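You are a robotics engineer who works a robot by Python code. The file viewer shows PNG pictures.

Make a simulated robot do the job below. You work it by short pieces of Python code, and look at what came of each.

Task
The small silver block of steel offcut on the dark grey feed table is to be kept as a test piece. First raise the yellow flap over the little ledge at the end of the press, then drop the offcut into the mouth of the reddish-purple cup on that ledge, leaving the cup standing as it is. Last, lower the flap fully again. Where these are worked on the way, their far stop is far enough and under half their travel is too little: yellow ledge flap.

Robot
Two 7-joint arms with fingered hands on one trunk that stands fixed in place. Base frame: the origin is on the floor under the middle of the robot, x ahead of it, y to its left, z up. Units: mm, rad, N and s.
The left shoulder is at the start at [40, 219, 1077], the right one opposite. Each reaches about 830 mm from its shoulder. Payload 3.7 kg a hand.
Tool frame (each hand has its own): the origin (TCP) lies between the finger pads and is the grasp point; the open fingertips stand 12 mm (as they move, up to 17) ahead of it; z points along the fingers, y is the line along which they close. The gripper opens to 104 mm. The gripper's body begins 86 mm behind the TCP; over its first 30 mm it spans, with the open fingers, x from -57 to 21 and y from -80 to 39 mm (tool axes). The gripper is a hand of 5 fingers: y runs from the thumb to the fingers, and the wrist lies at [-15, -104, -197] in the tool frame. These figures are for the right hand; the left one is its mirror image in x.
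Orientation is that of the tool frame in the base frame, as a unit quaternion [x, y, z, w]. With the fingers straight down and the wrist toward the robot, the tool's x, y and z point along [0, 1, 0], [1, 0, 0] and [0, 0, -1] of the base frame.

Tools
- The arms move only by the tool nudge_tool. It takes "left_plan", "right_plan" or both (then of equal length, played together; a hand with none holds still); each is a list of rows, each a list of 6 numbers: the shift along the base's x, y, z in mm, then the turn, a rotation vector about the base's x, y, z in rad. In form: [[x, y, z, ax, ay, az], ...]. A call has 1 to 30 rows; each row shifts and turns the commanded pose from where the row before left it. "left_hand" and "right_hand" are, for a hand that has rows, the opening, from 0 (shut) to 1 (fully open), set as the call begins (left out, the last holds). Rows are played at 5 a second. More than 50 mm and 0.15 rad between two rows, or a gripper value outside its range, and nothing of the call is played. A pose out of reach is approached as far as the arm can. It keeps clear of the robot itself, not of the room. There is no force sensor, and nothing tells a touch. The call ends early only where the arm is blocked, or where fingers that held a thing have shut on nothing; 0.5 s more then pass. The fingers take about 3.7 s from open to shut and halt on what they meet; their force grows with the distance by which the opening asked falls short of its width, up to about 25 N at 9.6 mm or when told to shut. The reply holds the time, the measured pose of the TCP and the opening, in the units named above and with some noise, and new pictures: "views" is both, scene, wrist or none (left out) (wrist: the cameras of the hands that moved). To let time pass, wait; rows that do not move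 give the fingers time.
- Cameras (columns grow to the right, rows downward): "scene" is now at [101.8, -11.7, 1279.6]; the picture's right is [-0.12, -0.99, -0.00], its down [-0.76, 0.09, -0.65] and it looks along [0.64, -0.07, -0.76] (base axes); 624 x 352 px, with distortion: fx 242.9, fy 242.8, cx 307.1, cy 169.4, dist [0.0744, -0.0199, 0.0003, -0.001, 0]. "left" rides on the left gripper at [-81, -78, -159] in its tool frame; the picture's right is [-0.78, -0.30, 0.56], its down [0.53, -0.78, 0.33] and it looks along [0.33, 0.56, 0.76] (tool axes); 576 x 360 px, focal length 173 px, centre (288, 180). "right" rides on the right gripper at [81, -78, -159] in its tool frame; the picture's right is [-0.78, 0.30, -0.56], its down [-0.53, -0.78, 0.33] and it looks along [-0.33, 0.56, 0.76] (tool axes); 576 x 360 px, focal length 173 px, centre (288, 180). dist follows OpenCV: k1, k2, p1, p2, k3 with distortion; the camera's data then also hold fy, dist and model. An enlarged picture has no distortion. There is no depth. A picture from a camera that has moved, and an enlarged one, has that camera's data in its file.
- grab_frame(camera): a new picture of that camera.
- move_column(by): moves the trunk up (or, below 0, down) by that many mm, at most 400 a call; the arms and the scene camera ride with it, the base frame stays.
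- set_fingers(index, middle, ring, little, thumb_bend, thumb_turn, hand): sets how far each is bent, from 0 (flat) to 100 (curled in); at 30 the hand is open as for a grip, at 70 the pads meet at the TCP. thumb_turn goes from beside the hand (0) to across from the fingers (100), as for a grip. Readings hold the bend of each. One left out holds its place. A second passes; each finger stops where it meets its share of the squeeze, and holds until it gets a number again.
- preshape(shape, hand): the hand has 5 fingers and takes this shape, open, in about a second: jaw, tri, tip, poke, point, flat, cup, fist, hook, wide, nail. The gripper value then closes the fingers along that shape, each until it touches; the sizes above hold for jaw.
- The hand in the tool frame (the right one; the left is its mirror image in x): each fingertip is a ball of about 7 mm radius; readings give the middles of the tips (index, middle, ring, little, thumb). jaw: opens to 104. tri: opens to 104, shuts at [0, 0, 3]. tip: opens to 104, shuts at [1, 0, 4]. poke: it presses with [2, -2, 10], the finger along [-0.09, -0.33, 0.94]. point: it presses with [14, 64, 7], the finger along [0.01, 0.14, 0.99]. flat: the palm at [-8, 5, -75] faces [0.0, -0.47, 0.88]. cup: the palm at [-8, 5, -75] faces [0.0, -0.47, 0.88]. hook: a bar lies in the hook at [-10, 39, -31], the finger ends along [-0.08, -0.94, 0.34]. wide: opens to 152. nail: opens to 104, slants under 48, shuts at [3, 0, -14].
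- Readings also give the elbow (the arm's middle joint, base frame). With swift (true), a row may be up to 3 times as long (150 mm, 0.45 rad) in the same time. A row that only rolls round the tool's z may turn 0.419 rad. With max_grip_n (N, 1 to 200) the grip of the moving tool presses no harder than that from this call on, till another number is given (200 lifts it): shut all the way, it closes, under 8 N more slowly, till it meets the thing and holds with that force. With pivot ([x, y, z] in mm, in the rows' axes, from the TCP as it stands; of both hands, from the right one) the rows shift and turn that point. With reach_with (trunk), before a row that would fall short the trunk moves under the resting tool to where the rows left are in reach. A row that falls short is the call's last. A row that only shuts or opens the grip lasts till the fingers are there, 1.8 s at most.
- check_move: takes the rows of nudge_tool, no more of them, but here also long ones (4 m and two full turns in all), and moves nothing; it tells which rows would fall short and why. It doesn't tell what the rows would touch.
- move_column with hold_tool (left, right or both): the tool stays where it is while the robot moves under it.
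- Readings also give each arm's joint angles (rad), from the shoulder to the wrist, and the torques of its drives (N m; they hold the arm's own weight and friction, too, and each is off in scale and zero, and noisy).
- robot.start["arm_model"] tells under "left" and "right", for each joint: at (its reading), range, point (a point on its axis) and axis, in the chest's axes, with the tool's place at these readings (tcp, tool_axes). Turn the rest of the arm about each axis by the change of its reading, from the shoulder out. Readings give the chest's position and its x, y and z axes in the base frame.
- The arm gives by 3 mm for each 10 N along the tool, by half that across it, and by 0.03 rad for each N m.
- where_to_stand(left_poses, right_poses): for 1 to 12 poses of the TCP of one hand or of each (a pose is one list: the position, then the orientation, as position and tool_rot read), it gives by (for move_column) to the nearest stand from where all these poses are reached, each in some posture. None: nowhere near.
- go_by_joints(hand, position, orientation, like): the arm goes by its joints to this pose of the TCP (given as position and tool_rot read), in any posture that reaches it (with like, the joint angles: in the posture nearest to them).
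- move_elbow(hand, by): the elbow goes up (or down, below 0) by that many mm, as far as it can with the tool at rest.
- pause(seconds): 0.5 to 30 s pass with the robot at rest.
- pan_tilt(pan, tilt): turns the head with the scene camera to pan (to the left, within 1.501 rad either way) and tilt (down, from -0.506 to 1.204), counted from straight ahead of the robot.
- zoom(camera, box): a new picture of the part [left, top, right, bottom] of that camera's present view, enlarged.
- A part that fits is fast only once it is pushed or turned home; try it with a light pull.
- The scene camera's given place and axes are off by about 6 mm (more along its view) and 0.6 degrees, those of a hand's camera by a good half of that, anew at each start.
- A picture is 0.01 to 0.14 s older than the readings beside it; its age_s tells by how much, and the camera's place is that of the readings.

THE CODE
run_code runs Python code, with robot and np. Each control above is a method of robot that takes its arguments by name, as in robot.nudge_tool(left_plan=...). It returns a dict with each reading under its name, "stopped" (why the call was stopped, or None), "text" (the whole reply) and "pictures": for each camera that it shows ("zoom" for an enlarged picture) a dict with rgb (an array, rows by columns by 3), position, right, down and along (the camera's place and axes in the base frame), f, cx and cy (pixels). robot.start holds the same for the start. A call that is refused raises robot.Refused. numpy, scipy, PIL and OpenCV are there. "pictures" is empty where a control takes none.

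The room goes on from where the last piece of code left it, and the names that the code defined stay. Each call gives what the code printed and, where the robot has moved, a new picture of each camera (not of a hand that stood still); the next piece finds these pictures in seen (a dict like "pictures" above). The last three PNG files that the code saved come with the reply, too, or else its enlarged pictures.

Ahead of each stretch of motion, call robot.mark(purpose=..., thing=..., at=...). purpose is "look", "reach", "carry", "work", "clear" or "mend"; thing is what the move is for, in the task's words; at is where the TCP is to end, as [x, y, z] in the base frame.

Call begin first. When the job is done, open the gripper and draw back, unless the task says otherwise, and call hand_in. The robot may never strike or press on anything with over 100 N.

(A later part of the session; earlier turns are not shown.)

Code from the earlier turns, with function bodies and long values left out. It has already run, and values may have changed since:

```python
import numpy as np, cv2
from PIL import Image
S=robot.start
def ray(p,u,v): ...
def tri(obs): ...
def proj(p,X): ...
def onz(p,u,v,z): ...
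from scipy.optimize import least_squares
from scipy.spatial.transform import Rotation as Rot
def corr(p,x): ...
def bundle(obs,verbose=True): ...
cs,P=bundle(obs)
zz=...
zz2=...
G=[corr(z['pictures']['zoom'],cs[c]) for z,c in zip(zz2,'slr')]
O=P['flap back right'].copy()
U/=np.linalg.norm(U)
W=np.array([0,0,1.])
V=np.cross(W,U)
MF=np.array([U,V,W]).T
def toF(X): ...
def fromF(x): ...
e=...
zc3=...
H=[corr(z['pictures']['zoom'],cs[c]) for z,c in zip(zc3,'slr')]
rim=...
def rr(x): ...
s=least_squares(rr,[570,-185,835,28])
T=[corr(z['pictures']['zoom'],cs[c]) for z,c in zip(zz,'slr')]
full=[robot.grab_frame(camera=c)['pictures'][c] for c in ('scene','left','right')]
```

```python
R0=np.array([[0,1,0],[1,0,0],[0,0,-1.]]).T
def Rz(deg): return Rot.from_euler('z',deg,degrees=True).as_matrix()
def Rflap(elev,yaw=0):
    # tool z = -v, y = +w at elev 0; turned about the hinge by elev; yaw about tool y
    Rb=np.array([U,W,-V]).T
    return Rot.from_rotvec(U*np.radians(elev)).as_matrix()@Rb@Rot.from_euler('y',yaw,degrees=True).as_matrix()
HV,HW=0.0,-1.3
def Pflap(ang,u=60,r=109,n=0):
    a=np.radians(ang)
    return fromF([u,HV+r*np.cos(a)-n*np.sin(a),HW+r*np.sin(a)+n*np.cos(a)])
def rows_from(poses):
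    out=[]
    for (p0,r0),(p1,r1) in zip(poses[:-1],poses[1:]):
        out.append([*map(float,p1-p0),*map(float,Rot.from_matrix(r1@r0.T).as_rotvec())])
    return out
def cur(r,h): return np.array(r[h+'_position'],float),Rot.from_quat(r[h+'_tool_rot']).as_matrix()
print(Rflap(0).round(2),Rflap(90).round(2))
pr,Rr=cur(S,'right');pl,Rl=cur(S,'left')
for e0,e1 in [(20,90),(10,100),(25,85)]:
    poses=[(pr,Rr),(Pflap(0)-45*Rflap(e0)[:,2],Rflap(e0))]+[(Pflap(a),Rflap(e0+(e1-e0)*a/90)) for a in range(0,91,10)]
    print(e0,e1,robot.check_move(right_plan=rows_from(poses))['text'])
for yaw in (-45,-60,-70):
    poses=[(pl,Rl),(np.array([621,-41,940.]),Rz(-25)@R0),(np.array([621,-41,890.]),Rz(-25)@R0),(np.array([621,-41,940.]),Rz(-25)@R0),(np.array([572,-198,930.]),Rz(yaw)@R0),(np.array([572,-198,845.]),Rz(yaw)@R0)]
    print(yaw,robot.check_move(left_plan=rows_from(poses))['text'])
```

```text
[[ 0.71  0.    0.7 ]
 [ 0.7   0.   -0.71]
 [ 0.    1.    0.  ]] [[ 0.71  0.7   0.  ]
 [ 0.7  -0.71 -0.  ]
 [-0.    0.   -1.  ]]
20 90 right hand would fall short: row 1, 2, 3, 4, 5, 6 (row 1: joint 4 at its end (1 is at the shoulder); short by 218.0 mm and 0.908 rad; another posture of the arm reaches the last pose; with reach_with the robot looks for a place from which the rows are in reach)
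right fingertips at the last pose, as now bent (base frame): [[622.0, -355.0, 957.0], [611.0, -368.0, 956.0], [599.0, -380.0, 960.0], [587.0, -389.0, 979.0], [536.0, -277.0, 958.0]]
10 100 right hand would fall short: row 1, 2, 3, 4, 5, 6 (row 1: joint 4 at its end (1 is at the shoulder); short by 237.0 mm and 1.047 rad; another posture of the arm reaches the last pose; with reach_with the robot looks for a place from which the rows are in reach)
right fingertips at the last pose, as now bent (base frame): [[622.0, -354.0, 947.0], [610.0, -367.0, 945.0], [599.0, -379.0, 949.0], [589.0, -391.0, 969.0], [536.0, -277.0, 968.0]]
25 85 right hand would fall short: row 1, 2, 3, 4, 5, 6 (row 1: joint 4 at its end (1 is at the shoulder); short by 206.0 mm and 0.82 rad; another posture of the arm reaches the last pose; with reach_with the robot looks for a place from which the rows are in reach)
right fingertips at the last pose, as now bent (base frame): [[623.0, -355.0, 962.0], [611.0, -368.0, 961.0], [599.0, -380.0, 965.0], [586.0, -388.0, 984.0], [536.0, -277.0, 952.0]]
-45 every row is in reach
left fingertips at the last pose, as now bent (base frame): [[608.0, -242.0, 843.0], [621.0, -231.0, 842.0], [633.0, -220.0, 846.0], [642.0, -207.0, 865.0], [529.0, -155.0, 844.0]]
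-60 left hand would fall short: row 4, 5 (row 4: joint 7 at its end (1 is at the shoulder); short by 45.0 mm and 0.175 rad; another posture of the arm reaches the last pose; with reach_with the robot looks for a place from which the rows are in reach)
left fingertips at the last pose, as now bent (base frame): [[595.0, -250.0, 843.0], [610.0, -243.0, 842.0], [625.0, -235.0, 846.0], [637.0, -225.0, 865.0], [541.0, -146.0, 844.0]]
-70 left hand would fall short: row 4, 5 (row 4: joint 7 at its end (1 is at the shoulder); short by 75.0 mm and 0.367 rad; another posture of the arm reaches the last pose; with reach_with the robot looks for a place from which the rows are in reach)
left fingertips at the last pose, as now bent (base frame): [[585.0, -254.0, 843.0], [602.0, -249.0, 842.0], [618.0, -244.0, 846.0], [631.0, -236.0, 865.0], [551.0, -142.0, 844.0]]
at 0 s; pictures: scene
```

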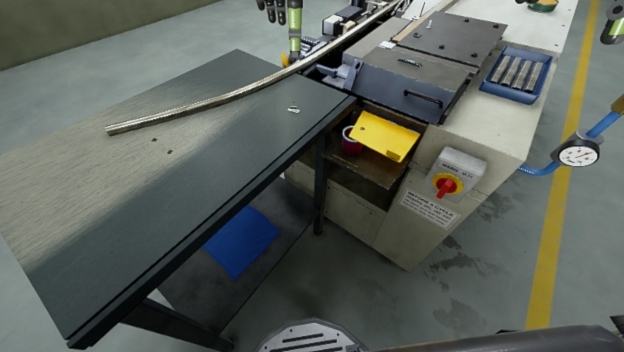

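```python
AM=S['arm_model']
CH=(np.array(S['chest position']),np.array(S['chest axes']).T)
def fk(h,q,ch=None,all_=False):
    ch=ch or CH
    m=AM[h];R=np.eye(3);t=np.zeros(3);ps=[];ax=[]
    for i in range(7):
        p=np.array(m['point'][i]);a=np.array(m['axis'][i]);a=a/np.linalg.norm(a)
        ps.append(ch[0]+ch[1]@(R@p+t));ax.append(ch[1]@R@a)
        Ri=cv2.Rodrigues(a*(q[i]-m['at'][i]))[0]
        t=R@(p-Ri@p)+t;R=R@Ri
    tcp=ch[0]+ch[1]@(R@np.array(m['tcp'])+t);Rt=ch[1]@R@np.array(m['tool_axes']).T
    return (tcp,Rt,np.array(ps),np.array(ax)) if all_ else (tcp,Rt)
def jac(h,q,ch=None):
    tcp,Rt,ps,ax=fk(h,q,ch,True)
    return np.vstack([np.cross(ax,tcp-ps).T,ax.T]),tcp,Rt,ps
def ik(h,p,R,q0,ch=None,it=60,center=0.0):
    rg=np.array(AM[h]['range']);q=np.array(q0,float)
    for i in range(it):
        J,t,Rt,ps=jac(h,q,ch)
        e=np.r_[(p-t)/300,cv2.Rodrigues(R@Rt.T)[0].ravel()];J=J.copy();J[:3]/=300
        if np.linalg.norm(e)<1e-3 and (center==0 or i>8):break
        Jp=J.T@np.linalg.inv(J@J.T+1e-3*np.eye(6))
        dq=Jp@e
        if center:
            x=(q-rg.mean(1))/(np.ptp(rg,axis=1)/2);dq+=(np.eye(7)-Jp@J)@(-center*x**5)
        dq*=min(1,0.4/np.abs(dq).max());q=np.clip(q+dq,rg[:,0]+.02,rg[:,1]-.02)
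    return q,np.linalg.norm(e),ps
for h in('left','right'):
    print(fk(h,S[h+'_joint angles'])[0],S[h+'_position'])
rng=np.random.default_rng(0)
def sols(h,p,R,n=40,ch=None):
    rg=np.array(AM[h]['range']);out=[]
    for i in range(n):
        q,e,ps=ik(h,p,R,rng.uniform(rg[:,0],rg[:,1]),ch)
        if e<2e-3: out.append((q,ps))
    return out
for e0,yaw in [(20,0),(20,30),(30,45)]:
    print(e0,yaw,Rflap(e0,yaw)[:,2].round(2))
    for q,ps in sorted(sols('right',Pflap(0),Rflap(e0,yaw)),key=lambda s:s[0][6]): print(q.round(2),ps[3].round(),ps[5].round())
```

```text
[ 510.37768558  -31.54796253 1117.77570893] [511.0, -33.2, 1116.8]
[ 368.10942474 -324.18620743 1174.39451977] [369.5, -325.9, 1172.7]
20 0 [ 0.66 -0.67 -0.34]
[ 0.14  0.18 -0.6   1.8   1.55  1.38 -1.76] [ 102. -266.  769.] [335. -96. 819.]
[-0.02 -0.18 -0.25  1.8   1.19  0.95 -1.67] [  53. -157.  766.] [335. -96. 819.]
[-0.05 -0.38 -0.08  1.8   0.94  0.76 -1.53] [  44. -100.  783.] [335. -96. 818.]
[-0.05 -0.38 -0.08  1.8   0.94  0.76 -1.53] [  44. -100.  783.] [335. -96. 818.]
[ 0.01 -0.07 -0.34  1.8  -1.83 -1.07  1.43] [  63. -190.  762.] [335. -96. 819.]
[ 0.51  0.48 -1.13  1.8  -1.23 -1.86  1.46] [ 189. -350.  828.] [335. -96. 819.]
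[ 0.64  0.52 -1.31  1.8  -1.11 -1.98  1.51] [ 215. -361.  853.] [335. -96. 819.]
[ 0.65  0.53 -1.31  1.8  -1.11 -1.99  1.52] [ 216. -362.  854.] [335. -96. 819.]
[ 0.65  0.53 -1.31  1.8  -1.11 -1.99  1.52] [ 216. -362.  854.] [335. -96. 819.]
[ 0.65  0.53 -1.31  1.8  -1.11 -1.99  1.52] [ 216. -362.  854.] [335. -96. 819.]
[-0.05 -0.36 -0.09  1.8  -2.17 -0.78  1.6 ] [  44. -105.  781.] [335. -96. 819.]
[-0.05 -0.38 -0.08  1.8  -2.2  -0.76  1.61] [  44. -100.  783.] [335. -96. 818.]
20 30 [ 0.93 -0.22 -0.3 ]
[ 0.19  0.69 -0.86  1.98  1.8   1.28 -1.26] [ 100. -410.  830.] [ 289. -187.  807.]
[ 0.19  0.69 -0.86  1.98  1.8   1.29 -1.26] [ 101. -411.  831.] [ 289. -187.  807.]
[ 0.24  0.72 -0.93  1.98  1.83  1.34 -1.25] [ 111. -417.  839.] [ 289. -187.  807.]
[-0.19 -0.28  0.1   1.98  0.5   0.21 -0.61] [   2. -135.  773.] [ 289. -187.  807.]
[-0.19 -0.28  0.1   1.98  0.47  0.21 -0.59] [   3. -133.  774.] [ 289. -187.  807.]
[-0.18 -0.33  0.14  1.98  0.2   0.19 -0.34] [   5. -119.  778.] [ 289. -187.  807.]
[-0.18 -0.34  0.15  1.98  0.13  0.19 -0.27] [   6. -116.  779.] [ 289. -187.  807.]
[-0.    0.51 -0.57  1.98 -1.48 -1.03  1.84] [  56. -364.  795.] [ 289. -187.  807.]
[ 0.15  0.66 -0.8   1.98 -1.37 -1.24  1.87] [  92. -404.  823.] [ 289. -187.  807.]
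[ 0.35  0.77 -1.07  1.98 -1.26 -1.43  1.92] [ 131. -429.  856.] [ 289. -186.  807.]
[ 0.53  0.83 -1.31  1.98 -1.18 -1.58  1.97] [ 161. -440.  882.] [ 289. -187.  807.]
[ 1.05  0.81 -1.95  1.98 -0.92 -1.91  2.16] [ 239. -435.  954.] [ 289. -187.  807.]
[ 1.1   0.79 -2.02  1.98 -0.89 -1.94  2.19] [ 247. -432.  962.] [ 289. -187.  807.]
[ 1.17  0.76 -2.11  1.98 -0.83 -1.99  2.24] [ 259. -426.  974.] [ 289. -187.  807.]
[ 1.17  0.76 -2.11  1.98 -0.83 -1.99  2.24] [ 259. -426.  974.] [ 289. -187.  807.]
[-0.18 -0.31  0.12  1.98 -2.84 -0.2   2.7 ] [   4. -124.  776.] [ 289. -187.  807.]
[-0.18 -0.31  0.12  1.98 -2.84 -0.2   2.71] [   4. -124.  776.] [ 289. -187.  807.]
30 45 [ 0.93  0.06 -0.35]
[-0.2  -0.11  0.12  2.06  2.84  0.03 -2.56] [  -4. -187.  764.] [ 280. -232.  823.]
[-0.21 -0.01  0.05  2.06  1.85  0.12 -1.51] [  -7. -217.  763.] [ 280. -232.  823.]
[-0.14 -0.38  0.33  2.06  1.39 -0.29 -1.27] [  18. -107.  781.] [ 280. -232.  823.]
[-0.2   0.28 -0.15  2.06  1.75  0.42 -1.24] [  -0. -303.  773.] [ 280. -232.  823.]
[-0.16 -0.33  0.29  2.06  1.38 -0.24 -1.23] [  12. -121.  776.] [ 280. -232.  823.]
[-0.18  0.37 -0.22  2.06  1.77  0.52 -1.2 ] [   6. -329.  781.] [ 280. -232.  823.]
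[-0.15  0.47 -0.3   2.06  1.79  0.63 -1.16] [  16. -357.  792.] [ 280. -232.  823.]
[-0.05  0.67 -0.51  2.06  1.85  0.85 -1.07] [  45. -408.  822.] [ 280. -232.  823.]
[-0.2  -0.16  0.15  2.06  0.98 -0.05 -0.72] [  -2. -172.  766.] [ 280. -232.  823.]
[ 1.33  0.87 -2.29  2.06  2.32  1.79 -0.56] [ 247. -453. 1014.] [ 280. -232.  823.]
[-0.2  -0.14  0.14  2.06  0.67 -0.04 -0.4 ] [  -3. -178.  765.] [ 280. -232.  823.]
[-0.2  -0.13  0.13  2.06  0.48 -0.03 -0.2 ] [  -3. -180.  765.] [ 280. -232.  823.]
[-0.14 -0.38  0.33  2.06 -1.75  0.29  1.87] [  18. -107.  781.] [ 280. -232.  823.]
[-0.17 -0.27  0.24  2.06 -1.78  0.17  1.97] [   6. -138.  772.] [ 280. -232.  823.]
[ 0.1   0.82 -0.73  2.06 -1.23 -1.04  2.14] [  77. -442.  853.] [ 280. -232.  823.]
[ 0.57  0.99 -1.34  2.06 -1.09 -1.38  2.3 ] [ 146. -474.  920.] [ 280. -232.  823.]
[ 1.44  0.8  -2.45  2.06 -0.74 -1.87  2.66] [ 268. -437. 1032.] [ 280. -232.  823.]
[ 1.51  0.73 -2.55  2.06 -0.68 -1.92  2.73] [ 282. -423. 1045.] [ 280. -232.  823.]
[-0.2  -0.13  0.14  2.06 -2.64  0.03  2.92] [  -3. -180.  765.] [ 280. -232.  823.]
at 0 s; pictures: none, as the robot has not moved
```

```python
def track(h,poses,q0,center=0.0,pr=True):
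    q=np.array(q0);out=[]
    for p,R in poses:
        q,e,ps=ik(h,p,R,q,center=center);out.append(q)
        if pr: print(q.round(2),round(e,3),'elb',ps[3].round(),'wr',ps[5].round(),toF(ps[5]))
    return out
for e0,e1,yaw in [(15,100,0),(15,100,10)]:
    print(e0,e1,yaw)
    poses=[(Pflap(0,u=64)-90*Rflap(e0,yaw)[:,2]+[0,0,15],Rflap(e0+10,yaw))]+[(Pflap(a,u=64),Rflap(e0+(e1-e0)*a/90,yaw)) for a in range(0,91,10)]
    qs=track('right',poses,[0.14,0.25,-0.6,1.8,1.55,1.38,-1.76],center=0.03)
    q0=np.array(S['right_joint angles'])
    for s_ in np.linspace(0,1,11):
        t,R,ps,ax=fk('right',q0+(qs[0]-q0)*s_,all_=True);print('  ',t.round(),toF(t),R[:,2].round(2),ps[5].round())
```

```text
15 100 0
[ 0.08  0.03 -0.73  2.    1.48  1.46 -2.03] 0.0 elb [  80. -217.  762.] wr [276. -30. 876.] [ 49.  418.9  25.7]
[ 0.16  0.19 -0.63  1.73  1.46  1.39 -1.68] 0.0 elb [ 106. -269.  770.] wr [341. -96. 799.] [ 49.  326.6 -51.1]
[ 0.16  0.13 -0.55  1.88  1.63  1.33 -1.9 ] 0.0 elb [ 106. -250.  768.] wr [338. -93. 855.] [ 49.  330.2   4.2]
[ 0.2   0.05 -0.47  1.99  1.81  1.34 -2.14] 0.0 elb [ 119. -227.  769.] wr [342. -97. 910.] [ 49.  324.4  59.3]
[ 0.28 -0.02 -0.38  2.05  2.    1.41 -2.36] 0.0 elb [ 147. -205.  778.] wr [ 353. -108.  963.] [ 49.  309.6 112.6]
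[ 0.41 -0.07 -0.28  2.06  2.15  1.53 -2.55] 0.0 elb [ 184. -190.  795.] wr [ 369. -124. 1013.] [ 49.  286.  162.7]
[ 0.56 -0.11 -0.17  2.02  2.28  1.67 -2.68] 0.0 elb [ 224. -183.  820.] wr [ 392. -147. 1059.] [ 49.  254.4 208.1]
[ 0.71 -0.12 -0.06  1.93  2.37  1.8  -2.77] 0.0 elb [ 260. -181.  851.] wr [ 419. -174. 1098.] [ 49.  215.7 247.5]
[ 0.85 -0.11  0.06  1.79  2.44  1.9  -2.83] 0.0 elb [ 291. -184.  885.] wr [ 450. -206. 1130.] [ 49.  171.  279.9]
[ 0.99 -0.1   0.17  1.61  2.48  1.96 -2.87] 0.0 elb [ 315. -192.  921.] wr [ 485. -241. 1155.] [ 49.  121.4 304.3]
[ 1.13 -0.08  0.3   1.39  2.5   1.99 -2.89] 0.0 elb [ 335. -201.  959.] wr [ 523. -279. 1171.] [ 49.   68.6 320.1]
   [ 368. -324. 1174.] [-92.7 145.  323.9] [ 0. -0. -1.] [ 264. -339. 1372.]
   [ 339. -297. 1117.] [-94.3 184.3 266.1] [-0.26  0.41 -0.87] [ 290. -401. 1309.]
   [ 308. -263. 1095.] [-92.4 230.3 244.2] [-0.49  0.7  -0.52] [ 313. -441. 1231.]
   [ 284. -242. 1102.] [-94.5 263.2 251.8] [-0.63  0.77 -0.03] [ 331. -456. 1144.]
   [ 273. -243. 1123.] [-103.4  269.9  272.4] [-0.67  0.6   0.45] [ 343. -445. 1057.]
   [ 279. -267. 1136.] [-115.7  248.2  286. ] [-0.57  0.23  0.79] [ 349. -409.  978.]
   [ 303. -302. 1126.] [-122.9  206.6  275.8] [-0.37 -0.23  0.9 ] [ 348. -351.  913.]
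   [ 341. -327. 1085.] [-113.8  162.4  235. ] [-0.1  -0.65  0.76] [ 340. -277.  867.]
   [ 384. -321. 1020.] [-79.7 136.  169.2] [ 0.2  -0.89  0.42] [ 325. -194.  846.]
   [ 421. -272.  946.] [-18.3 144.3  95.6] [ 0.46 -0.89 -0.02] [ 303. -109.  849.]
   [ 443. -178.  887.] [ 64.  195.9  37. ] [ 0.64 -0.64 -0.42] [276. -30. 876.]
15 100 10
[-0.01  0.17 -0.72  2.15  1.57  1.36 -1.92] 0.0 elb [  52. -261.  762.] wr [245. -70. 874.] [ -0.7 412.5  23. ]
[ 0.1   0.3  -0.63  1.82  1.51  1.27 -1.56] 0.0 elb [  88. -301.  774.] wr [ 320. -123.  798.] [ 14.9 321.2 -52.5]
[ 0.1   0.23 -0.54  1.97  1.72  1.22 -1.8 ] 0.0 elb [  88. -283.  769.] wr [ 318. -121.  852.] [ 14.9 325.1   1.9]
[ 0.14  0.16 -0.46  2.09  1.95  1.25 -2.04] 0.0 elb [ 102. -261.  768.] wr [ 321. -124.  907.] [ 14.9 319.8  56.2]
[ 0.23  0.09 -0.38  2.15  2.17  1.35 -2.27] 0.0 elb [ 131. -242.  773.] wr [ 331. -134.  959.] [ 14.9 305.5 108.8]
[ 0.36  0.04 -0.28  2.16  2.35  1.5  -2.44] 0.0 elb [ 170. -227.  787.] wr [ 347. -151. 1009.] [ 14.9 282.6 158.2]
[ 0.51  0.   -0.17  2.12  2.49  1.66 -2.56] 0.0 elb [ 212. -216.  810.] wr [ 369. -173. 1054.] [ 14.9 251.8 203.1]
[ 0.66 -0.03 -0.05  2.03  2.59  1.79 -2.65] 0.0 elb [ 250. -210.  838.] wr [ 396. -199. 1093.] [ 15.  213.9 242.2]
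[ 0.8  -0.04  0.07  1.89  2.64  1.89 -2.72] 0.0 elb [ 282. -207.  871.] wr [ 427. -231. 1125.] [ 15.  170.1 274.4]
[ 0.94 -0.05  0.19  1.72  2.67  1.96 -2.76] 0.0 elb [ 308. -208.  906.] wr [ 461. -265. 1149.] [ 15.  121.5 298.7]
[ 1.08 -0.05  0.33  1.5   2.64  1.99 -2.81] 0.001 elb [ 329. -210.  944.] wr [ 498. -302. 1165.] [ 15.   69.6 314.6]
   [ 368. -324. 1174.] [-92.7 145.  323.9] [ 0. -0. -1.] [ 264. -339. 1372.]
   [ 337. -291. 1114.] [-91.4 189.9 263.5] [-0.28  0.41 -0.87] [ 291. -394. 1307.]
   [ 303. -253. 1092.] [-88.6 241.1 242. ] [-0.51  0.69 -0.51] [ 313. -429. 1230.]
   [ 276. -229. 1103.] [-90.4 277.5 252.4] [-0.64  0.77 -0.02] [ 328. -442. 1146.]
   [ 265. -229. 1128.] [-98.9 285.1 277.4] [-0.64  0.6   0.48] [ 336. -431. 1063.]
   [ 273. -254. 1146.] [-110.8  261.5  295.5] [-0.51  0.23  0.83] [ 336. -399.  988.]
   [ 300. -292. 1139.] [-118.1  216.1  288.7] [-0.26 -0.21  0.94] [ 329. -348.  925.]
   [ 339. -321. 1099.] [-110.8  167.5  248.8] [ 0.05 -0.61  0.79] [ 316. -284.  880.]
   [ 382. -321. 1031.] [-80.9 137.4 180.8] [ 0.36 -0.82  0.43] [ 296. -212.  856.]
   [ 416. -278.  953.] [-26.  143.6 102.1] [ 0.61 -0.79 -0.02] [ 272. -138.  854.]
   [ 433. -190.  887.] [ 48.4 194.6  36.6] [ 0.75 -0.51 -0.42] [245. -70. 874.]
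at 0 s; pictures: none, as the robot has not moved
```

```python
def Rtab(tilt,pitch=0,yaw=0):
    # tool y along the hinge (+u), z down at tilt 0; tilt about the hinge (+ = as the flap rises)
    Rb=np.array([V,U,-W]).T
    return Rot.from_rotvec(U*np.radians(tilt)).as_matrix()@Rb@Rot.from_euler('x',pitch,degrees=True).as_matrix()@Rz(yaw)
def Ptab(a,n=9.5,r=117.5,u=21.5): return Pflap(a,u=u,r=r,n=n)
for t0,t1 in [(-65,20),(-50,20),(-40,20),(-25,20)]:
    poses=[(pr,Rr),(Ptab(0)-45*Rtab(t0)[:,2],Rtab(t0))]+[(Ptab(a),Rtab(t0+(t1-t0)*a/90)) for a in range(0,91,10)]
    print(t0,t1,robot.check_move(right_plan=rows_from(poses))['text'].split('\n')[0])
def interp(a,b,n):
    rv=Rot.from_matrix(b[1]@a[1].T).as_rotvec()
    return [(a[0]+(b[0]-a[0])*s,Rot.from_rotvec(rv*s).as_matrix()@a[1]) for s in np.linspace(0,1,n+1)[1:]]
t0,t1=-45,20
qs=track('right',interp((pr,Rr),(Ptab(0)-45*Rtab(t0)[:,2],Rtab(t0)),8)+[(Ptab(a),Rtab(t0+(t1-t0)*a/90)) for a in range(0,91,15)],S['right_joint angles'],center=0.03)
```

```text
-65 20 right hand would fall short: row 1, 2, 3, 7, 8, 9, 10, 11 (row 1: joint 4 at its end (1 is at the shoulder); short by 136.0 mm and 0.576 rad; another posture of the arm reaches the last pose; with reach_with the robot looks for a place from which the rows are in reach)
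-50 20 right hand would fall short: row 2, 6, 7, 8, 9, 10, 11 (row 2: joint 1, 5 at its end (1 is at the shoulder); short by 22.0 mm and 0.0 rad; another posture of the arm reaches the last pose; with reach_with the robot looks for a place from which the rows are in reach)
-40 20 right hand would fall short: row 6, 7, 8, 9, 10, 11 (row 6: joint 7 at its end (1 is at the shoulder); short by 17.0 mm and 0.087 rad; another posture of the arm reaches the last pose; with reach_with the robot looks for a place from which the rows are in reach)
-25 20 right hand would fall short: row 5, 6, 7, 8, 9, 10, 11 (row 5: joint 7 at its end (1 is at the shoulder); short by 21.0 mm and 0.087 rad; another posture of the arm reaches the last pose; with reach_with the robot looks for a place from which the rows are in reach)
[ 0.07  2.08  0.56  2.03 -1.25  1.31 -2.57] 0.0 elb [  45. -491. 1243.] wr [ 268. -322. 1332.] [-162.4  216.8  481.1]
[ 0.03  2.07  0.55  2.15 -1.38  1.21 -2.56] 0.0 elb [  53. -494. 1238.] wr [ 271. -304. 1292.] [-147.9  227.8  441.7]
[-0.04  2.07  0.52  2.25 -1.53  1.12 -2.54] 0.0 elb [  64. -493. 1237.] wr [ 273. -287. 1252.] [-134.5  238.3  401.5]
[-0.13  2.1   0.49  2.34 -1.73  1.02 -2.48] 0.0 elb [  79. -489. 1241.] wr [ 274. -272. 1211.] [-122.3  248.2  360.4]
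[-0.25  2.15  0.46  2.41 -1.97  0.95 -2.38] 0.0 elb [ 102. -480. 1248.] wr [ 276. -257. 1169.] [-111.   257.3  318.6]
[-0.41  2.2   0.46  2.46 -2.25  0.93 -2.26] 0.0 elb [ 135. -470. 1249.] wr [ 278. -244. 1127.] [-100.8  265.4  276.2]
[-0.61  2.26  0.48  2.47 -2.52  0.98 -2.17] 0.0 elb [ 173. -459. 1239.] wr [ 279. -233. 1084.] [-91.4 272.4 233.3]
[-0.8   2.32  0.5   2.46 -2.75  1.05 -2.12] 0.0 elb [ 213. -445. 1219.] wr [ 281. -223. 1041.] [-82.9 278.2 190.2]
[-0.95  2.22  0.53  2.35 -2.84  0.99 -2.2 ] 0.025 elb [ 213. -465. 1181.] wr [ 304. -245. 1009.] [-82.9 246.4 158.4]
[-0.7   2.2   0.44  2.27 -2.49  0.7  -2.37] 0.0 elb [ 178. -471. 1213.] wr [ 330. -272. 1060.] [-82.9 209.4 210. ]
[-0.48  2.35  0.22  2.11 -1.94  0.33 -2.67] 0.0 elb [ 163. -441. 1269.] wr [ 364. -306. 1103.] [-82.9 161.4 252.8]
[-0.97  1.96  1.03  1.89 -1.48  0.85 -2.98] 0.326 elb [ 159. -506. 1146.] wr [ 405. -346. 1136.] [-81.6 103.8 285.5]
[-1.13  1.99  1.35  1.59 -1.19  1.05 -2.98] 0.574 elb [ 176. -501. 1136.] wr [ 444. -396. 1190.] [-88.9  40.7 339.9]
[-1.13  2.08  1.49  1.25 -0.95  1.27 -2.98] 0.797 elb [ 196. -487. 1149.] wr [ 468. -452. 1253.] [-112.1  -15.8  402.8]
[-1.13  2.19  1.63  0.89 -0.83  1.53 -2.98] 0.963 elb [ 222. -466. 1164.] wr [ 479. -505. 1299.] [-141.4  -61.1  448.9]
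at 0 s; pictures: scene
```

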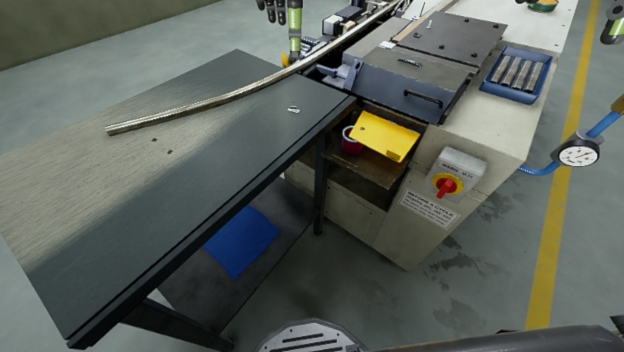

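```python
def margin(h,q):
    rg=np.array(AM[h]['range']);return np.minimum(q-rg[:,0],rg[:,1]-q)
def best(h,p,R,q0,ch):
    rg=np.array(AM[h]['range'])
    def f(q):
        t,Rt=fk(h,q,ch);m=margin(h,q)
        return np.r_[(p-t)/3,100*cv2.Rodrigues(R@Rt.T)[0].ravel(),0.6*np.exp(-m/0.3),0.1*(q-q0)]
    s=least_squares(f,np.clip(q0,rg[:,0]+1e-3,rg[:,1]-1e-3),bounds=(rg[:,0],rg[:,1]),max_nfev=60)
    return s.x,np.linalg.norm(s.fun[:6])
def track2(h,poses,q0,dz,show=None):
    ch=(CH[0]+[0,0,dz],CH[1]);q=np.array(q0,float)
    for i,(p,R) in enumerate(poses):
        q,e=best(h,p,R,q,ch)
        if show is None or i in show:
            ps=fk(h,q,ch,True)[2];print('  ',i,q.round(2),'err',round(e,2),'m',margin(h,q).min().round(2),'elb',ps[3].round(),'wr',ps[5].round())
    return q
for dz in (-100,-160,-250):
    t0,t1=-45,10
    print(dz)
    track2('right',interp((pr+[0,0,dz],Rr),(Ptab(0)-45*Rtab(t0)[:,2],Rtab(t0)),4)+[(Ptab(a),Rtab(t0+(t1-t0)*a/90)) for a in range(0,91,15)],S['right_joint angles'],dz,show=range(3,20))
    print(' left')
    track2('left',interp((pl+[0,0,dz],Rl),(np.array([621,-41,890.]),Rz(-25)@R0),2)+interp((np.array([621,-41,940.]),Rz(-25)@R0),(np.array([572,-198,845.]),Rz(-45)@R0),3),S['left_joint angles'],dz,show=[1,4])
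```

```text
-100
   3 [-0.57  2.18  0.72  2.44 -2.25  1.03 -2.54] err 0.01 m 0.08 elb [ 156. -472. 1131.] wr [ 281. -223. 1041.]
   4 [-0.62  2.16  0.6   2.37 -2.41  0.94 -2.51] err 0.01 m 0.14 elb [ 161. -477. 1118.] wr [ 304. -245. 1009.]
   5 [-0.38  2.23  0.45  2.25 -2.    0.7  -2.71] err 0.0 m 0.27 elb [ 132. -465. 1157.] wr [ 326. -268. 1058.]
   6 [-0.31  2.27  0.41  2.1  -1.57  0.61 -3.  ] err 3.21 m 0.0 elb [ 122. -457. 1172.] wr [ 351. -291. 1094.]
   7 [-0.64  2.07  0.91  2.   -1.57  0.95 -3.  ] err 15.32 m 0.0 elb [ 149. -490. 1103.] wr [ 368. -295. 1115.]
   8 [-1.15  2.02  1.59  1.86 -1.57  1.26 -3.  ] err 25.31 m 0.0 elb [ 183. -496. 1041.] wr [ 390. -312. 1140.]
   9 [-1.15  2.05  1.6   1.72 -1.45  1.28 -3.  ] err 34.41 m 0.0 elb [ 189. -492. 1044.] wr [ 413. -336. 1154.]
   10 [-1.15  2.07  1.59  1.58 -1.34  1.3  -3.  ] err 43.39 m 0.0 elb [ 194. -489. 1046.] wr [ 434. -364. 1160.]
 left
   1 [ 1.83  0.14 -1.64  1.08 -1.67  1.1  -2.56] err 0.0 m 0.44 elb [ 347.  242. 1056.] wr [ 533.   17. 1087.]
   4 [ 1.72 -0.23 -1.6   0.79 -1.59  1.   -2.85] err 0.02 m 0.15 elb [ 341.  126. 1022.] wr [ 509. -114. 1042.]
-160
   3 [-0.37  2.21  0.72  2.36 -1.97  0.99 -2.7 ] err 0.0 m 0.16 elb [ 127. -465. 1099.] wr [ 281. -223. 1041.]
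   4 [-0.39  2.21  0.57  2.32 -2.12  0.88 -2.66] err 0.0 m 0.19 elb [ 132. -467. 1094.] wr [ 304. -245. 1009.]
   5 [-0.25  2.27  0.48  2.16 -1.69  0.73 -2.94] err 0.02 m 0.06 elb [ 109. -457. 1117.] wr [ 326. -268. 1057.]
   6 [-0.43  2.15  0.79  2.06 -1.57  0.94 -3.  ] err 9.69 m 0.0 elb [ 131. -478. 1079.] wr [ 342. -275. 1085.]
   7 [-0.92  2.06  1.45  1.92 -1.57  1.27 -3.  ] err 19.48 m 0.0 elb [ 174. -490. 1016.] wr [ 362. -287. 1114.]
   8 [-1.15  2.09  1.77  1.76 -1.52  1.43 -3.  ] err 27.71 m 0.0 elb [ 198. -485.  992.] wr [ 384. -311. 1139.]
   9 [-1.15  2.12  1.78  1.61 -1.42  1.46 -3.  ] err 35.73 m 0.0 elb [ 204. -480.  995.] wr [ 408. -340. 1152.]
   10 [-1.15  2.14  1.77  1.45 -1.32  1.48 -3.  ] err 43.61 m 0.0 elb [ 209. -477.  997.] wr [ 430. -371. 1157.]
 left
   1 [ 1.91  0.09 -1.59  0.97 -1.59  1.19 -2.65] err 0.0 m 0.35 elb [ 340.  228. 1023.] wr [ 533.   17. 1087.]
   4 [ 1.81 -0.27 -1.52  0.69 -1.54  1.11 -2.93] err 0.03 m 0.07 elb [331. 114. 990.] wr [ 509. -114. 1042.]
-250
   3 [-0.28  2.23  0.88  2.17 -1.64  1.09 -2.98] err 0.02 m 0.02 elb [ 109. -460. 1023.] wr [ 281. -223. 1041.]
   4 [-0.18  2.29  0.59  2.17 -1.7   0.86 -2.96] err 0.02 m 0.04 elb [  95. -450. 1039.] wr [ 304. -245. 1009.]
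   5 [-0.32  2.22  0.83  2.06 -1.57  1.02 -3.  ] err 9.11 m 0.0 elb [ 117. -462. 1017.] wr [ 315. -247. 1041.]
   6 [-0.75  2.14  1.44  1.92 -1.57  1.36 -3.  ] err 18.0 m 0.0 elb [ 171. -476.  963.] wr [ 330. -257. 1077.]
   7 [-1.07  2.19  1.9   1.75 -1.57  1.6  -3.  ] err 25.3 m 0.0 elb [ 212. -467.  928.] wr [ 349. -281. 1109.]
   8 [-1.15  2.23  2.04  1.57 -1.52  1.69 -3.  ] err 31.89 m 0.0 elb [ 228. -458.  921.] wr [ 372. -313. 1131.]
   9 [-1.15  2.26  2.06  1.4  -1.45  1.71 -3.  ] err 38.43 m 0.0 elb [ 232. -454.  923.] wr [ 396. -347. 1142.]
   10 [-1.15  2.27  2.05  1.24 -1.37  1.73 -3.  ] err 44.82 m 0.0 elb [ 236. -450.  924.] wr [ 419. -383. 1143.]
 left
   1 [ 2.03 -0.05 -1.49  0.63 -1.52  1.35 -2.85] err 0.02 m 0.15 elb [322. 184. 969.] wr [ 533.   17. 1087.]
   4 [ 1.94 -0.33 -1.35  0.52 -1.57  1.26 -3.  ] err 3.98 m 0.0 elb [312.  97. 936.] wr [ 497. -108. 1037.]
at 0 s; pictures: none, as the robot has not moved
```

```python
for dz in (0,-100,-160,-250):
  ch=(CH[0]+[0,0,dz],CH[1])
  for yaw in (-15,0,20,45):
    q=np.array(S['right_joint angles'])
    for p,R in interp((pr+[0,0,dz],Rr),(Pflap(0,u=64),Rz(yaw)@Rflap(90)),4): q,e=best('right',p,R,q,ch)
    out=[]
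    for el in (90,75,60,50,40,30,20):
        q,e=best('right',Pflap(0,u=64),Rz(yaw)@Rflap(el),q,ch);m=margin('right',q)
        out.append(f"{el}:e{e:.1f} m{m.min():.2f}(j{m.argmin()+1})")
    print(dz,yaw,' | '.join(out),q.round(2))
```

```text
0 -15 90:e0.6 m0.00(j1) | 75:e10.7 m0.00(j1) | 60:e22.3 m0.00(j1) | 50:e30.4 m0.00(j1) | 40:e38.6 m0.00(j1) | 30:e46.9 m0.00(j1) | 20:e55.9 m0.00(j1) [-1.15  2.57  0.6   2.13 -2.71  2.01 -0.68]
0 0 90:e0.0 m0.04(j2) | 75:e2.4 m0.00(j2) | 60:e13.1 m0.00(j2) | 50:e20.9 m0.00(j1) | 40:e29.0 m0.00(j2) | 30:e37.2 m0.00(j1) | 20:e45.9 m0.00(j2) [-1.15  2.57  0.56  2.22 -2.86  2.01 -0.67]
0 20 90:e0.0 m0.12(j2) | 75:e0.0 m0.08(j2) | 60:e0.5 m0.00(j1) | 50:e8.3 m0.00(j1) | 40:e19.7 m0.00(j2) | 30:e32.5 m0.00(j2) | 20:e45.7 m0.00(j1) [-1.15  2.57  0.63  2.29 -2.86  1.96 -0.69]
0 45 90:e0.0 m0.22(j2) | 75:e0.0 m0.16(j5) | 60:e13.4 m0.00(j1) | 50:e27.9 m0.00(j1) | 40:e38.6 m0.00(j2) | 30:e50.8 m0.00(j5) | 20:e63.3 m0.00(j5) [-1.02  2.57  0.65  2.36 -2.86  1.7  -0.79]
-100 -15 90:e0.0 m0.03(j2) | 75:e0.8 m0.00(j1) | 60:e10.3 m0.00(j1) | 50:e18.3 m0.00(j2) | 40:e27.3 m0.00(j2) | 30:e36.3 m0.00(j6) | 20:e45.1 m0.00(j6) [-1.15  2.57  0.75  2.03 -2.77  2.01 -0.9 ]
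-100 0 90:e0.0 m0.10(j2) | 75:e0.0 m0.04(j2) | 60:e0.0 m0.00(j2) | 50:e6.0 m0.00(j1) | 40:e13.5 m0.00(j2) | 30:e22.3 m0.00(j6) | 20:e32.2 m0.00(j2) [-1.14  2.57  0.72  2.15 -2.86  2.01 -0.86]
-100 20 90:e0.0 m0.20(j2) | 75:e0.0 m0.19(j2) | 60:e0.0 m0.13(j2) | 50:e0.0 m0.06(j2) | 40:e1.5 m0.00(j2) | 30:e15.4 m0.00(j2) | 20:e29.5 m0.00(j2) [-1.03  2.57  0.7   2.35 -2.86  2.01 -0.8 ]
-100 45 90:e0.0 m0.31(j2) | 75:e0.0 m0.33(j4) | 60:e0.0 m0.07(j5) | 50:e10.3 m0.00(j5) | 40:e24.8 m0.00(j1) | 30:e39.3 m0.00(j1) | 20:e53.7 m0.00(j1) [-1.15  1.8   1.25  2.43 -2.86  1.03 -1.65]
-160 -15 90:e0.0 m0.03(j2) | 75:e0.1 m0.00(j2) | 60:e9.5 m0.00(j6) | 50:e17.2 m0.00(j2) | 40:e25.4 m0.00(j2) | 30:e33.6 m0.00(j2) | 20:e41.7 m0.00(j2) [-1.02  2.57  0.77  2.06 -2.72  2.01 -0.99]
-160 0 90:e0.0 m0.11(j2) | 75:e0.0 m0.06(j2) | 60:e0.0 m0.00(j2) | 50:e2.7 m0.00(j6) | 40:e10.5 m0.00(j2) | 30:e18.7 m0.00(j2) | 20:e27.1 m0.00(j2) [-1.02  2.57  0.73  2.18 -2.86  2.01 -0.94]
-160 20 90:e0.0 m0.21(j2) | 75:e0.0 m0.22(j2) | 60:e0.0 m0.19(j2) | 50:e0.0 m0.14(j2) | 40:e0.0 m0.04(j2) | 30:e5.8 m0.00(j2) | 20:e20.0 m0.00(j2) [-0.92  2.57  0.7   2.38 -2.86  2.01 -0.85]
-160 45 90:e0.0 m0.31(j2) | 75:e0.0 m0.37(j4) | 60:e0.0 m0.20(j4) | 50:e0.1 m0.00(j5) | 40:e13.7 m0.00(j5) | 30:e28.2 m0.00(j1) | 20:e42.5 m0.00(j1) [-1.15  1.81  1.34  2.46 -2.86  1.09 -1.66]
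-250 -15 90:e0.0 m0.00(j2) | 75:e3.0 m0.00(j2) | 60:e10.4 m0.00(j6) | 50:e16.2 m0.00(j2) | 40:e22.5 m0.00(j2) | 30:e29.0 m0.00(j2) | 20:e35.5 m0.00(j2) [-0.81  2.57  0.82  2.1  -2.63  2.01 -1.14]
-250 0 90:e0.0 m0.07(j2) | 75:e0.0 m0.05(j2) | 60:e0.0 m0.00(j2) | 50:e0.3 m0.00(j2) | 40:e6.1 m0.00(j2) | 30:e12.6 m0.00(j6) | 20:e19.5 m0.00(j2) [-0.83  2.57  0.81  2.22 -2.75  2.01 -1.07]
-250 20 90:e0.0 m0.18(j2) | 75:e0.0 m0.22(j2) | 60:e0.0 m0.22(j2) | 50:e0.0 m0.20(j2) | 40:e0.0 m0.15(j2) | 30:e0.0 m0.06(j2) | 20:e6.0 m0.00(j2) [-0.75  2.57  0.7   2.39 -2.86  1.95 -0.93]
-250 45 90:e0.0 m0.28(j2) | 75:e0.0 m0.39(j2) | 60:e0.0 m0.31(j4) | 50:e0.0 m0.19(j4) | 40:e0.0 m0.04(j5) | 30:e11.7 m0.00(j5) | 20:e26.0 m0.00(j5) [-1.15  1.84  1.48  2.44 -2.86  1.13 -1.67]
at 0 s; pictures: none, as the robot has not moved
```

```python
q0=np.array(S['right_joint angles'])
def pathcost(h,qa,qb,n=16):
    Ps=[fk(h,qa+(qb-qa)*s) for s in np.linspace(0,1,n)]
    L=sum(np.linalg.norm(a[0]-b[0]) for a,b in zip(Ps,Ps[1:]));A_=sum(Rot.from_matrix(a[1].T@b[1]).magnitude() for a,b in zip(Ps,Ps[1:]))
    return round(L),round(A_,2)
def explore(poses,n=30):
    seen_=[]
    for q,ps in sols('right',*poses[0],n=n):
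        for _ in range(3): q,e=best('right',*poses[0],q,CH)
        if any(np.abs(q-s).max()<0.3 for s in seen_): continue
        seen_.append(q)
        qq=q;mm=9;ee=0
        for p,R in poses[1:]:
            qq,e=best('right',p,R,qq,CH);mm=min(mm,margin('right',qq).min());ee=max(ee,e)
        print('  ',q.round(2),'->',qq.round(2),'m',round(mm,2),'e',round(ee,1),pathcost('right',q0,q),'elb',fk('right',q,CH,True)[2][3].round())
for t0,t1 in [(-60,15),(-30,15),(-10,10)]:
    print('tab',t0,t1)
    explore([(Ptab(0)-70*Rtab(t0)[:,2],Rtab(t0))]+[(Ptab(a),Rtab(t0+(t1-t0)*a/90)) for a in range(0,91,15)])
```

```text
tab -60 15
tab -30 15
   [ 2.09  1.17 -2.07  2.35 -2.19  1.01 -2.7 ] -> [ 1.28  1.03 -0.85  1.62 -1.57  1.43 -3.  ] m 0.0 e 43.1 (416, 1.24) elb [ 167. -505. 1138.]
   [ 1.7   1.21 -1.63  2.35  0.95 -1.14  0.34] -> [ 1.6   0.93 -1.32  0.98  2.03 -1.46 -0.62] m 0.27 e 0.0 (652, 5.73) elb [ 170. -509. 1093.]
   [ 0.57  0.58 -0.18  2.35 -2.47  1.85  2.83] -> [ 1.7   0.94 -1.53  0.98 -0.99  1.4   2.48] m 0.17 e 0.0 (427, 5.38) elb [ 201. -390.  862.]
   [-0.67  2.13  0.61  2.35  0.91 -0.81  0.63] -> [-1.08  2.28  0.86  0.98  2.67 -1.23 -0.85] m 0.07 e 0.0 (639, 5.54) elb [ 164. -482. 1206.]
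tab -10 10
   [ 1.87  1.24 -1.76  2.06  1.51 -0.97  0.03] -> [ 1.71  0.99 -1.52  1.09  2.09 -1.33 -0.63] m 0.48 e 0.0 (766, 6.09) elb [ 157. -513. 1110.]
   [-0.68  2.05  0.65  2.06  1.67 -0.68  0.02] -> [-1.01  2.25  0.82  1.09  2.6  -1.13 -0.84] m 0.14 e 0.0 (771, 5.87) elb [ 151. -496. 1189.]
   [ 0.87  1.03 -0.52  2.06  1.29 -1.45 -0.06] -> [ 1.51  0.96 -1.16  1.09  1.88 -1.45 -0.58] m 0.48 e 0.0 (933, 6.12) elb [ 183. -486.  980.]
   [ 2.46 -0.35  2.49  2.06  1.67  1.06  0.79] -> [2.04 0.03 2.13 1.09 1.5  1.6  1.45] m 0.07 e 0.0 (1804, 4.69) elb [ 242. -121. 1302.]
   [ 0.69  0.65 -0.11  2.06 -2.09  1.84  2.91] -> [ 1.58  0.97 -1.28  1.09 -1.19  1.41  2.55] m 0.14 e 0.0 (435, 5.56) elb [ 217. -410.  894.]
at 0 s; pictures: none, as the robot has not moved
```

```python
for dz in (100,0,-100,-200):
  ch=(CH[0]+[0,0,dz],CH[1])
  for yaw in (-20,0,20):
    q=np.array(S['left_joint angles'])
    for p,R in interp((pl+[0,0,dz],Rl),(Pflap(0,u=64),Rz(yaw)@Rflap(90)),4): q,e=best('left',p,R,q,ch)
    out=[]
    for el in (90,75,60,50,40,30,20):
        q,e=best('left',Pflap(0,u=64),Rz(yaw)@Rflap(el),q,ch);m=margin('left',q)
        out.append(f"{el}:e{e:.1f} m{m.min():.2f}(j{m.argmin()+1})")
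    print(dz,yaw,' | '.join(out),q.round(2),toF(fk('left',q,ch,True)[2][3]))
for e0,e1 in [(50,70),(35,70),(20,70)]:
    poses=[(pl,Rl),(Pflap(0)-45*Rflap(e0)[:,2],Rflap(e0))]+[(Pflap(a),Rflap(e0+(e1-e0)*a/90)) for a in range(0,91,10)]
    print(e0,e1,robot.check_move(left_plan=rows_from(poses))['text'].split('\n')[0])
```

```text
100 -20 90:e4.3 m0.00(j7) | 75:e0.0 m0.23(j2) | 60:e0.0 m0.39(j5) | 50:e0.0 m0.28(j5) | 40:e0.0 m0.20(j7) | 30:e0.0 m0.14(j7) | 20:e0.0 m0.13(j7) [ 0.77 -0.1  -1.43  0.74 -2.58 -0.75 -2.88] [177.9 571.3 102.5]
100 0 90:e0.0 m0.12(j2) | 75:e0.0 m0.26(j2) | 60:e8.6 m0.00(j5) | 50:e10.8 m0.00(j5) | 40:e12.6 m0.00(j5) | 30:e13.9 m0.00(j5) | 20:e14.2 m0.00(j5) [ 0.53 -0.18 -0.98  0.79 -2.86 -0.61 -3.  ] [123.8 591.8  66.4]
100 20 90:e0.0 m0.05(j2) | 75:e0.0 m0.12(j2) | 60:e0.0 m0.00(j5) | 50:e13.5 m0.00(j2) | 40:e27.7 m0.00(j2) | 30:e41.7 m0.00(j2) | 20:e55.3 m0.00(j2) [ 1.72 -0.4  -2.38  1.53 -2.86  1.41 -0.71] [163.6 463.3 354.5]
0 -20 90:e3.1 m0.00(j7) | 75:e0.0 m0.21(j7) | 60:e0.0 m0.45(j2) | 50:e0.0 m0.32(j5) | 40:e0.0 m0.24(j5) | 30:e0.0 m0.18(j7) | 20:e0.0 m0.13(j7) [ 0.77  0.04 -1.23  1.19 -2.67 -0.38 -2.87] [212.7 596.8   3.7]
0 0 90:e0.0 m0.15(j2) | 75:e0.0 m0.28(j2) | 60:e1.2 m0.00(j5) | 50:e10.2 m0.00(j5) | 40:e12.3 m0.00(j7) | 30:e14.2 m0.00(j5) | 20:e15.7 m0.00(j5) [ 0.53 -0.08 -0.91  1.27 -2.86 -0.2  -3.  ] [149.  614.2 -39.5]
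0 20 90:e0.0 m0.08(j2) | 75:e0.0 m0.17(j2) | 60:e0.0 m0.12(j2) | 50:e0.0 m0.00(j5) | 40:e12.5 m0.00(j2) | 30:e26.3 m0.00(j2) | 20:e39.8 m0.00(j2) [ 1.9  -0.4  -2.31  1.64 -2.86  1.46 -0.7 ] [155.6 470.  306.7]
-100 -20 90:e4.4 m0.00(j7) | 75:e0.0 m0.11(j7) | 60:e0.0 m0.46(j2) | 50:e0.0 m0.43(j5) | 40:e0.0 m0.30(j5) | 30:e0.0 m0.23(j5) | 20:e0.0 m0.17(j7) [ 0.84  0.06 -1.11  1.43 -2.67 -0.1  -2.83] [231.  591.  -77.6]
-100 0 90:e0.0 m0.14(j2) | 75:e0.0 m0.30(j2) | 60:e0.0 m0.26(j5) | 50:e4.4 m0.00(j5) | 40:e11.0 m0.00(j5) | 30:e13.1 m0.00(j7) | 20:e15.1 m0.00(j5) [ 0.59 -0.1  -0.83  1.53 -2.86  0.13 -3.  ] [ 157.2  598.3 -127.1]
-100 20 90:e0.0 m0.08(j2) | 75:e0.0 m0.18(j2) | 60:e0.0 m0.20(j2) | 50:e0.0 m0.14(j2) | 40:e0.0 m0.02(j5) | 30:e10.4 m0.00(j2) | 20:e23.7 m0.00(j2) [ 2.07 -0.4  -2.26  1.69 -2.86  1.47 -0.68] [142.  482.6 253.5]
-200 -20 90:e8.5 m0.00(j7) | 75:e0.0 m0.01(j7) | 60:e0.0 m0.31(j7) | 50:e0.0 m0.52(j2) | 40:e0.0 m0.41(j5) | 30:e0.0 m0.29(j5) | 20:e0.0 m0.22(j5) [ 0.98  0.04 -1.02  1.55 -2.64  0.13 -2.75] [ 246.3  568.1 -140.3]
-200 0 90:e0.0 m0.09(j2) | 75:e0.0 m0.28(j2) | 60:e0.0 m0.37(j2) | 50:e0.0 m0.20(j5) | 40:e6.5 m0.00(j5) | 30:e11.4 m0.00(j5) | 20:e13.5 m0.00(j5) [ 0.71 -0.18 -0.73  1.65 -2.86  0.41 -3.  ] [ 158.4  561.  -198.2]
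-200 20 90:e0.0 m0.03(j2) | 75:e0.0 m0.17(j2) | 60:e0.0 m0.23(j2) | 50:e0.0 m0.23(j2) | 40:e0.0 m0.15(j2) | 30:e0.0 m0.04(j5) | 20:e7.7 m0.00(j2) [ 2.24 -0.4  -2.23  1.68 -2.86  1.42 -0.65] [124.1 499.9 194.3]
50 70 left hand would fall short: row 1, 2, 3, 4, 11 (row 1: joint 5 at its end (1 is at the shoulder); short by 50.0 mm and 0.175 rad; no clear posture reaches the last pose from here; it does with the tool turned by [-0.192, -0.192, 0.0] rad about the base axes; with reach_with the robot looks for a place from which the rows are in reach)
35 70 left hand would fall short: row 1, 2, 3, 4, 5, 6, 7, 11 (row 1: joint 5 at its end (1 is at the shoulder); short by 99.0 mm and 0.401 rad; no clear posture reaches the last pose from here; it does with the tool turned by [-0.192, -0.192, 0.0] rad about the base axes; with reach_with the robot looks for a place from which the rows are in reach)
20 70 left hand would fall short: row 1, 2, 3, 4, 5, 6, 7, 8, 9, 10, 11 (row 1: joint 5 at its end (1 is at the shoulder); short by 131.0 mm and 0.611 rad; no clear posture reaches the last pose from here; it does with the tool turned by [-0.192, -0.192, 0.0] rad about the base axes; with reach_with the robot looks for a place from which the rows are in reach)
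at 0 s; pictures: scene
```

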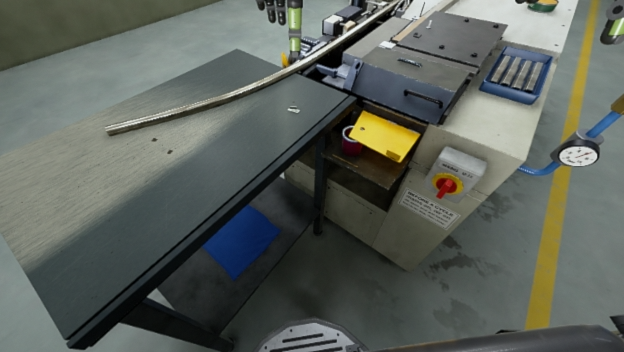

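```python
print('table near corner',onz(corr(full[0],cs['s']),72,347,894),onz(corr(full[0],cs['s']),67,340,894),onz(corr(full[0],cs['s']),0,232,894))
print('strip',[onz(corr(full[0],cs['s']),a/2,b/2,900).tolist() for a,b in [(214,262),(400,215),(500,178),(590,140)]])
pc=fromF([25,100,0])
for dz in (0,-60,-110):
  ch=(CH[0]+[0,0,dz],CH[1])
  for yaw in (15,25,35,45):
    q=np.array(S['right_joint angles'])
    for p,R in interp((pr+[0,0,dz],Rr),(pc,Rz(yaw)@Rflap(80)),4): q,e=best('right',p,R,q,ch)
    out=[]
    for el in (75,70,65,60,55,50):
        q,e=best('right',pc,Rz(yaw)@Rflap(el),q,ch);m=margin('right',q)
        out.append(f"{el}:e{e:.1f} m{m.min():.2f}(j{m.argmin()+1})")
    print(dz,yaw,' | '.join(out),q.round(2))
for yaw in (15,25,35,45):
  for el in (75,68,60):
    poses=[(pr,Rr),(fromF([15,130,0]),Rz(yaw)@Rflap(el))]+[(Pflap(a,u=25,r=102),Rz(yaw)@Rflap(el+(80-el)*a/90)) for a in range(0,91,15)]
    print(yaw,el,robot.check_move(right_plan=rows_from(poses))['text'].split('\n')[0][:150])
```

```text
table near corner [172.6 275.3 894. ] [181.2 284.9 894. ] [354.5 462.  894. ]
strip [[588.9, 385.0, 900.0], [657.4, 194.4, 900.0], [728.8, 70.0, 900.0], [816.5, -65.2, 900.0]]
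0 15 75:e0.0 m0.15(j2) | 70:e0.0 m0.12(j2) | 65:e0.0 m0.08(j2) | 60:e0.0 m0.04(j2) | 55:e0.5 m0.00(j1) | 50:e4.8 m0.00(j1) [-1.15  2.57  0.5   2.29 -2.83  1.75 -0.58]
0 25 75:e0.0 m0.21(j1) | 70:e0.0 m0.17(j5) | 65:e0.0 m0.06(j5) | 60:e0.5 m0.00(j5) | 55:e5.1 m0.00(j2) | 50:e10.2 m0.00(j2) [-1.1   2.57  0.47  2.31 -2.86  1.65 -0.64]
0 35 75:e0.0 m0.18(j5) | 70:e0.0 m0.03(j5) | 65:e5.0 m0.00(j5) | 60:e11.2 m0.00(j5) | 55:e15.9 m0.00(j5) | 50:e20.9 m0.00(j2) [-0.98  2.57  0.43  2.33 -2.86  1.48 -0.7 ]
0 45 75:e0.0 m0.14(j5) | 70:e0.1 m0.00(j5) | 65:e6.7 m0.00(j5) | 60:e13.9 m0.00(j1) | 55:e21.1 m0.00(j1) | 50:e28.2 m0.00(j1) [-1.15  1.81  0.9   2.31 -2.86  0.89 -1.6 ]
-60 15 75:e0.0 m0.23(j2) | 70:e0.0 m0.21(j2) | 65:e0.0 m0.18(j2) | 60:e0.0 m0.14(j2) | 55:e0.0 m0.09(j2) | 50:e0.0 m0.04(j2) [-1.04  2.53  0.59  2.35 -2.74  1.77 -0.7 ]
-60 25 75:e0.0 m0.25(j4) | 70:e0.0 m0.20(j4) | 65:e0.0 m0.16(j4) | 60:e0.0 m0.10(j5) | 55:e0.0 m0.00(j5) | 50:e2.6 m0.00(j5) [-0.89  2.57  0.38  2.4  -2.86  1.58 -0.62]
-60 35 75:e0.0 m0.24(j4) | 70:e0.0 m0.19(j4) | 65:e0.0 m0.10(j5) | 60:e2.2 m0.00(j5) | 55:e9.1 m0.00(j5) | 50:e13.8 m0.00(j5) [-0.77  2.57  0.34  2.41 -2.86  1.39 -0.68]
-60 45 75:e0.0 m0.26(j4) | 70:e0.0 m0.21(j4) | 65:e0.0 m0.07(j5) | 60:e2.8 m0.00(j5) | 55:e10.0 m0.00(j1) | 50:e17.1 m0.00(j1) [-1.15  1.77  1.01  2.38 -2.86  0.95 -1.63]
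-110 15 75:e0.0 m0.27(j2) | 70:e0.0 m0.24(j4) | 65:e0.0 m0.20(j4) | 60:e0.0 m0.17(j4) | 55:e0.0 m0.14(j4) | 50:e0.0 m0.12(j2) [-0.91  2.45  0.67  2.39 -2.65  1.74 -0.84]
-110 25 75:e0.0 m0.26(j4) | 70:e0.0 m0.21(j4) | 65:e0.0 m0.16(j4) | 60:e0.0 m0.12(j4) | 55:e0.0 m0.09(j4) | 50:e0.0 m0.03(j5) [-0.78  2.38  0.49  2.45 -2.83  1.53 -0.85]
-110 35 75:e0.0 m0.26(j4) | 70:e0.0 m0.20(j4) | 65:e0.0 m0.15(j4) | 60:e0.0 m0.10(j4) | 55:e0.6 m0.00(j5) | 50:e7.5 m0.00(j5) [-0.71  2.18  0.53  2.45 -2.86  1.31 -1.11]
-110 45 75:e0.0 m0.27(j4) | 70:e0.0 m0.22(j4) | 65:e0.0 m0.17(j4) | 60:e0.0 m0.13(j4) | 55:e0.6 m0.00(j5) | 50:e7.7 m0.00(j5) [-1.15  1.75  1.09  2.42 -2.86  1.   -1.64]
15 75 every row is in reach
15 68 every row is in reach
15 60 every row is in reach
25 75 every row is in reach
25 68 every row is in reach
25 60 right hand would fall short: row 1 (row 1: joint 4 at its end (1 is at the shoulder); short by 110.0 mm and 0.192 rad; another posture of the arm reac
35 75 every row is in reach
35 68 right hand would fall short: row 1 (row 1: joint 1, 5 at its end (1 is at the shoulder); short by 7.0 mm and 0.017 rad; another posture of the arm rea
35 60 right hand would fall short: row 1, 2, 3 (row 1: joint 1, 4, 5 at its end (1 is at the shoulder); short by 49.0 mm and 0.087 rad; another posture of t
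45 75 every row is in reach
45 68 right hand would fall short: row 1, 2 (row 1: joint 1, 5 at its end (1 is at the shoulder); short by 13.0 mm and 0.017 rad; another posture of the arm
45 60 right hand would fall short: row 1, 2, 3 (row 1: joint 1, 4, 5 at its end (1 is at the shoulder); short by 49.0 mm and 0.087 rad; another posture of t
at 0 s; pictures: scene
```

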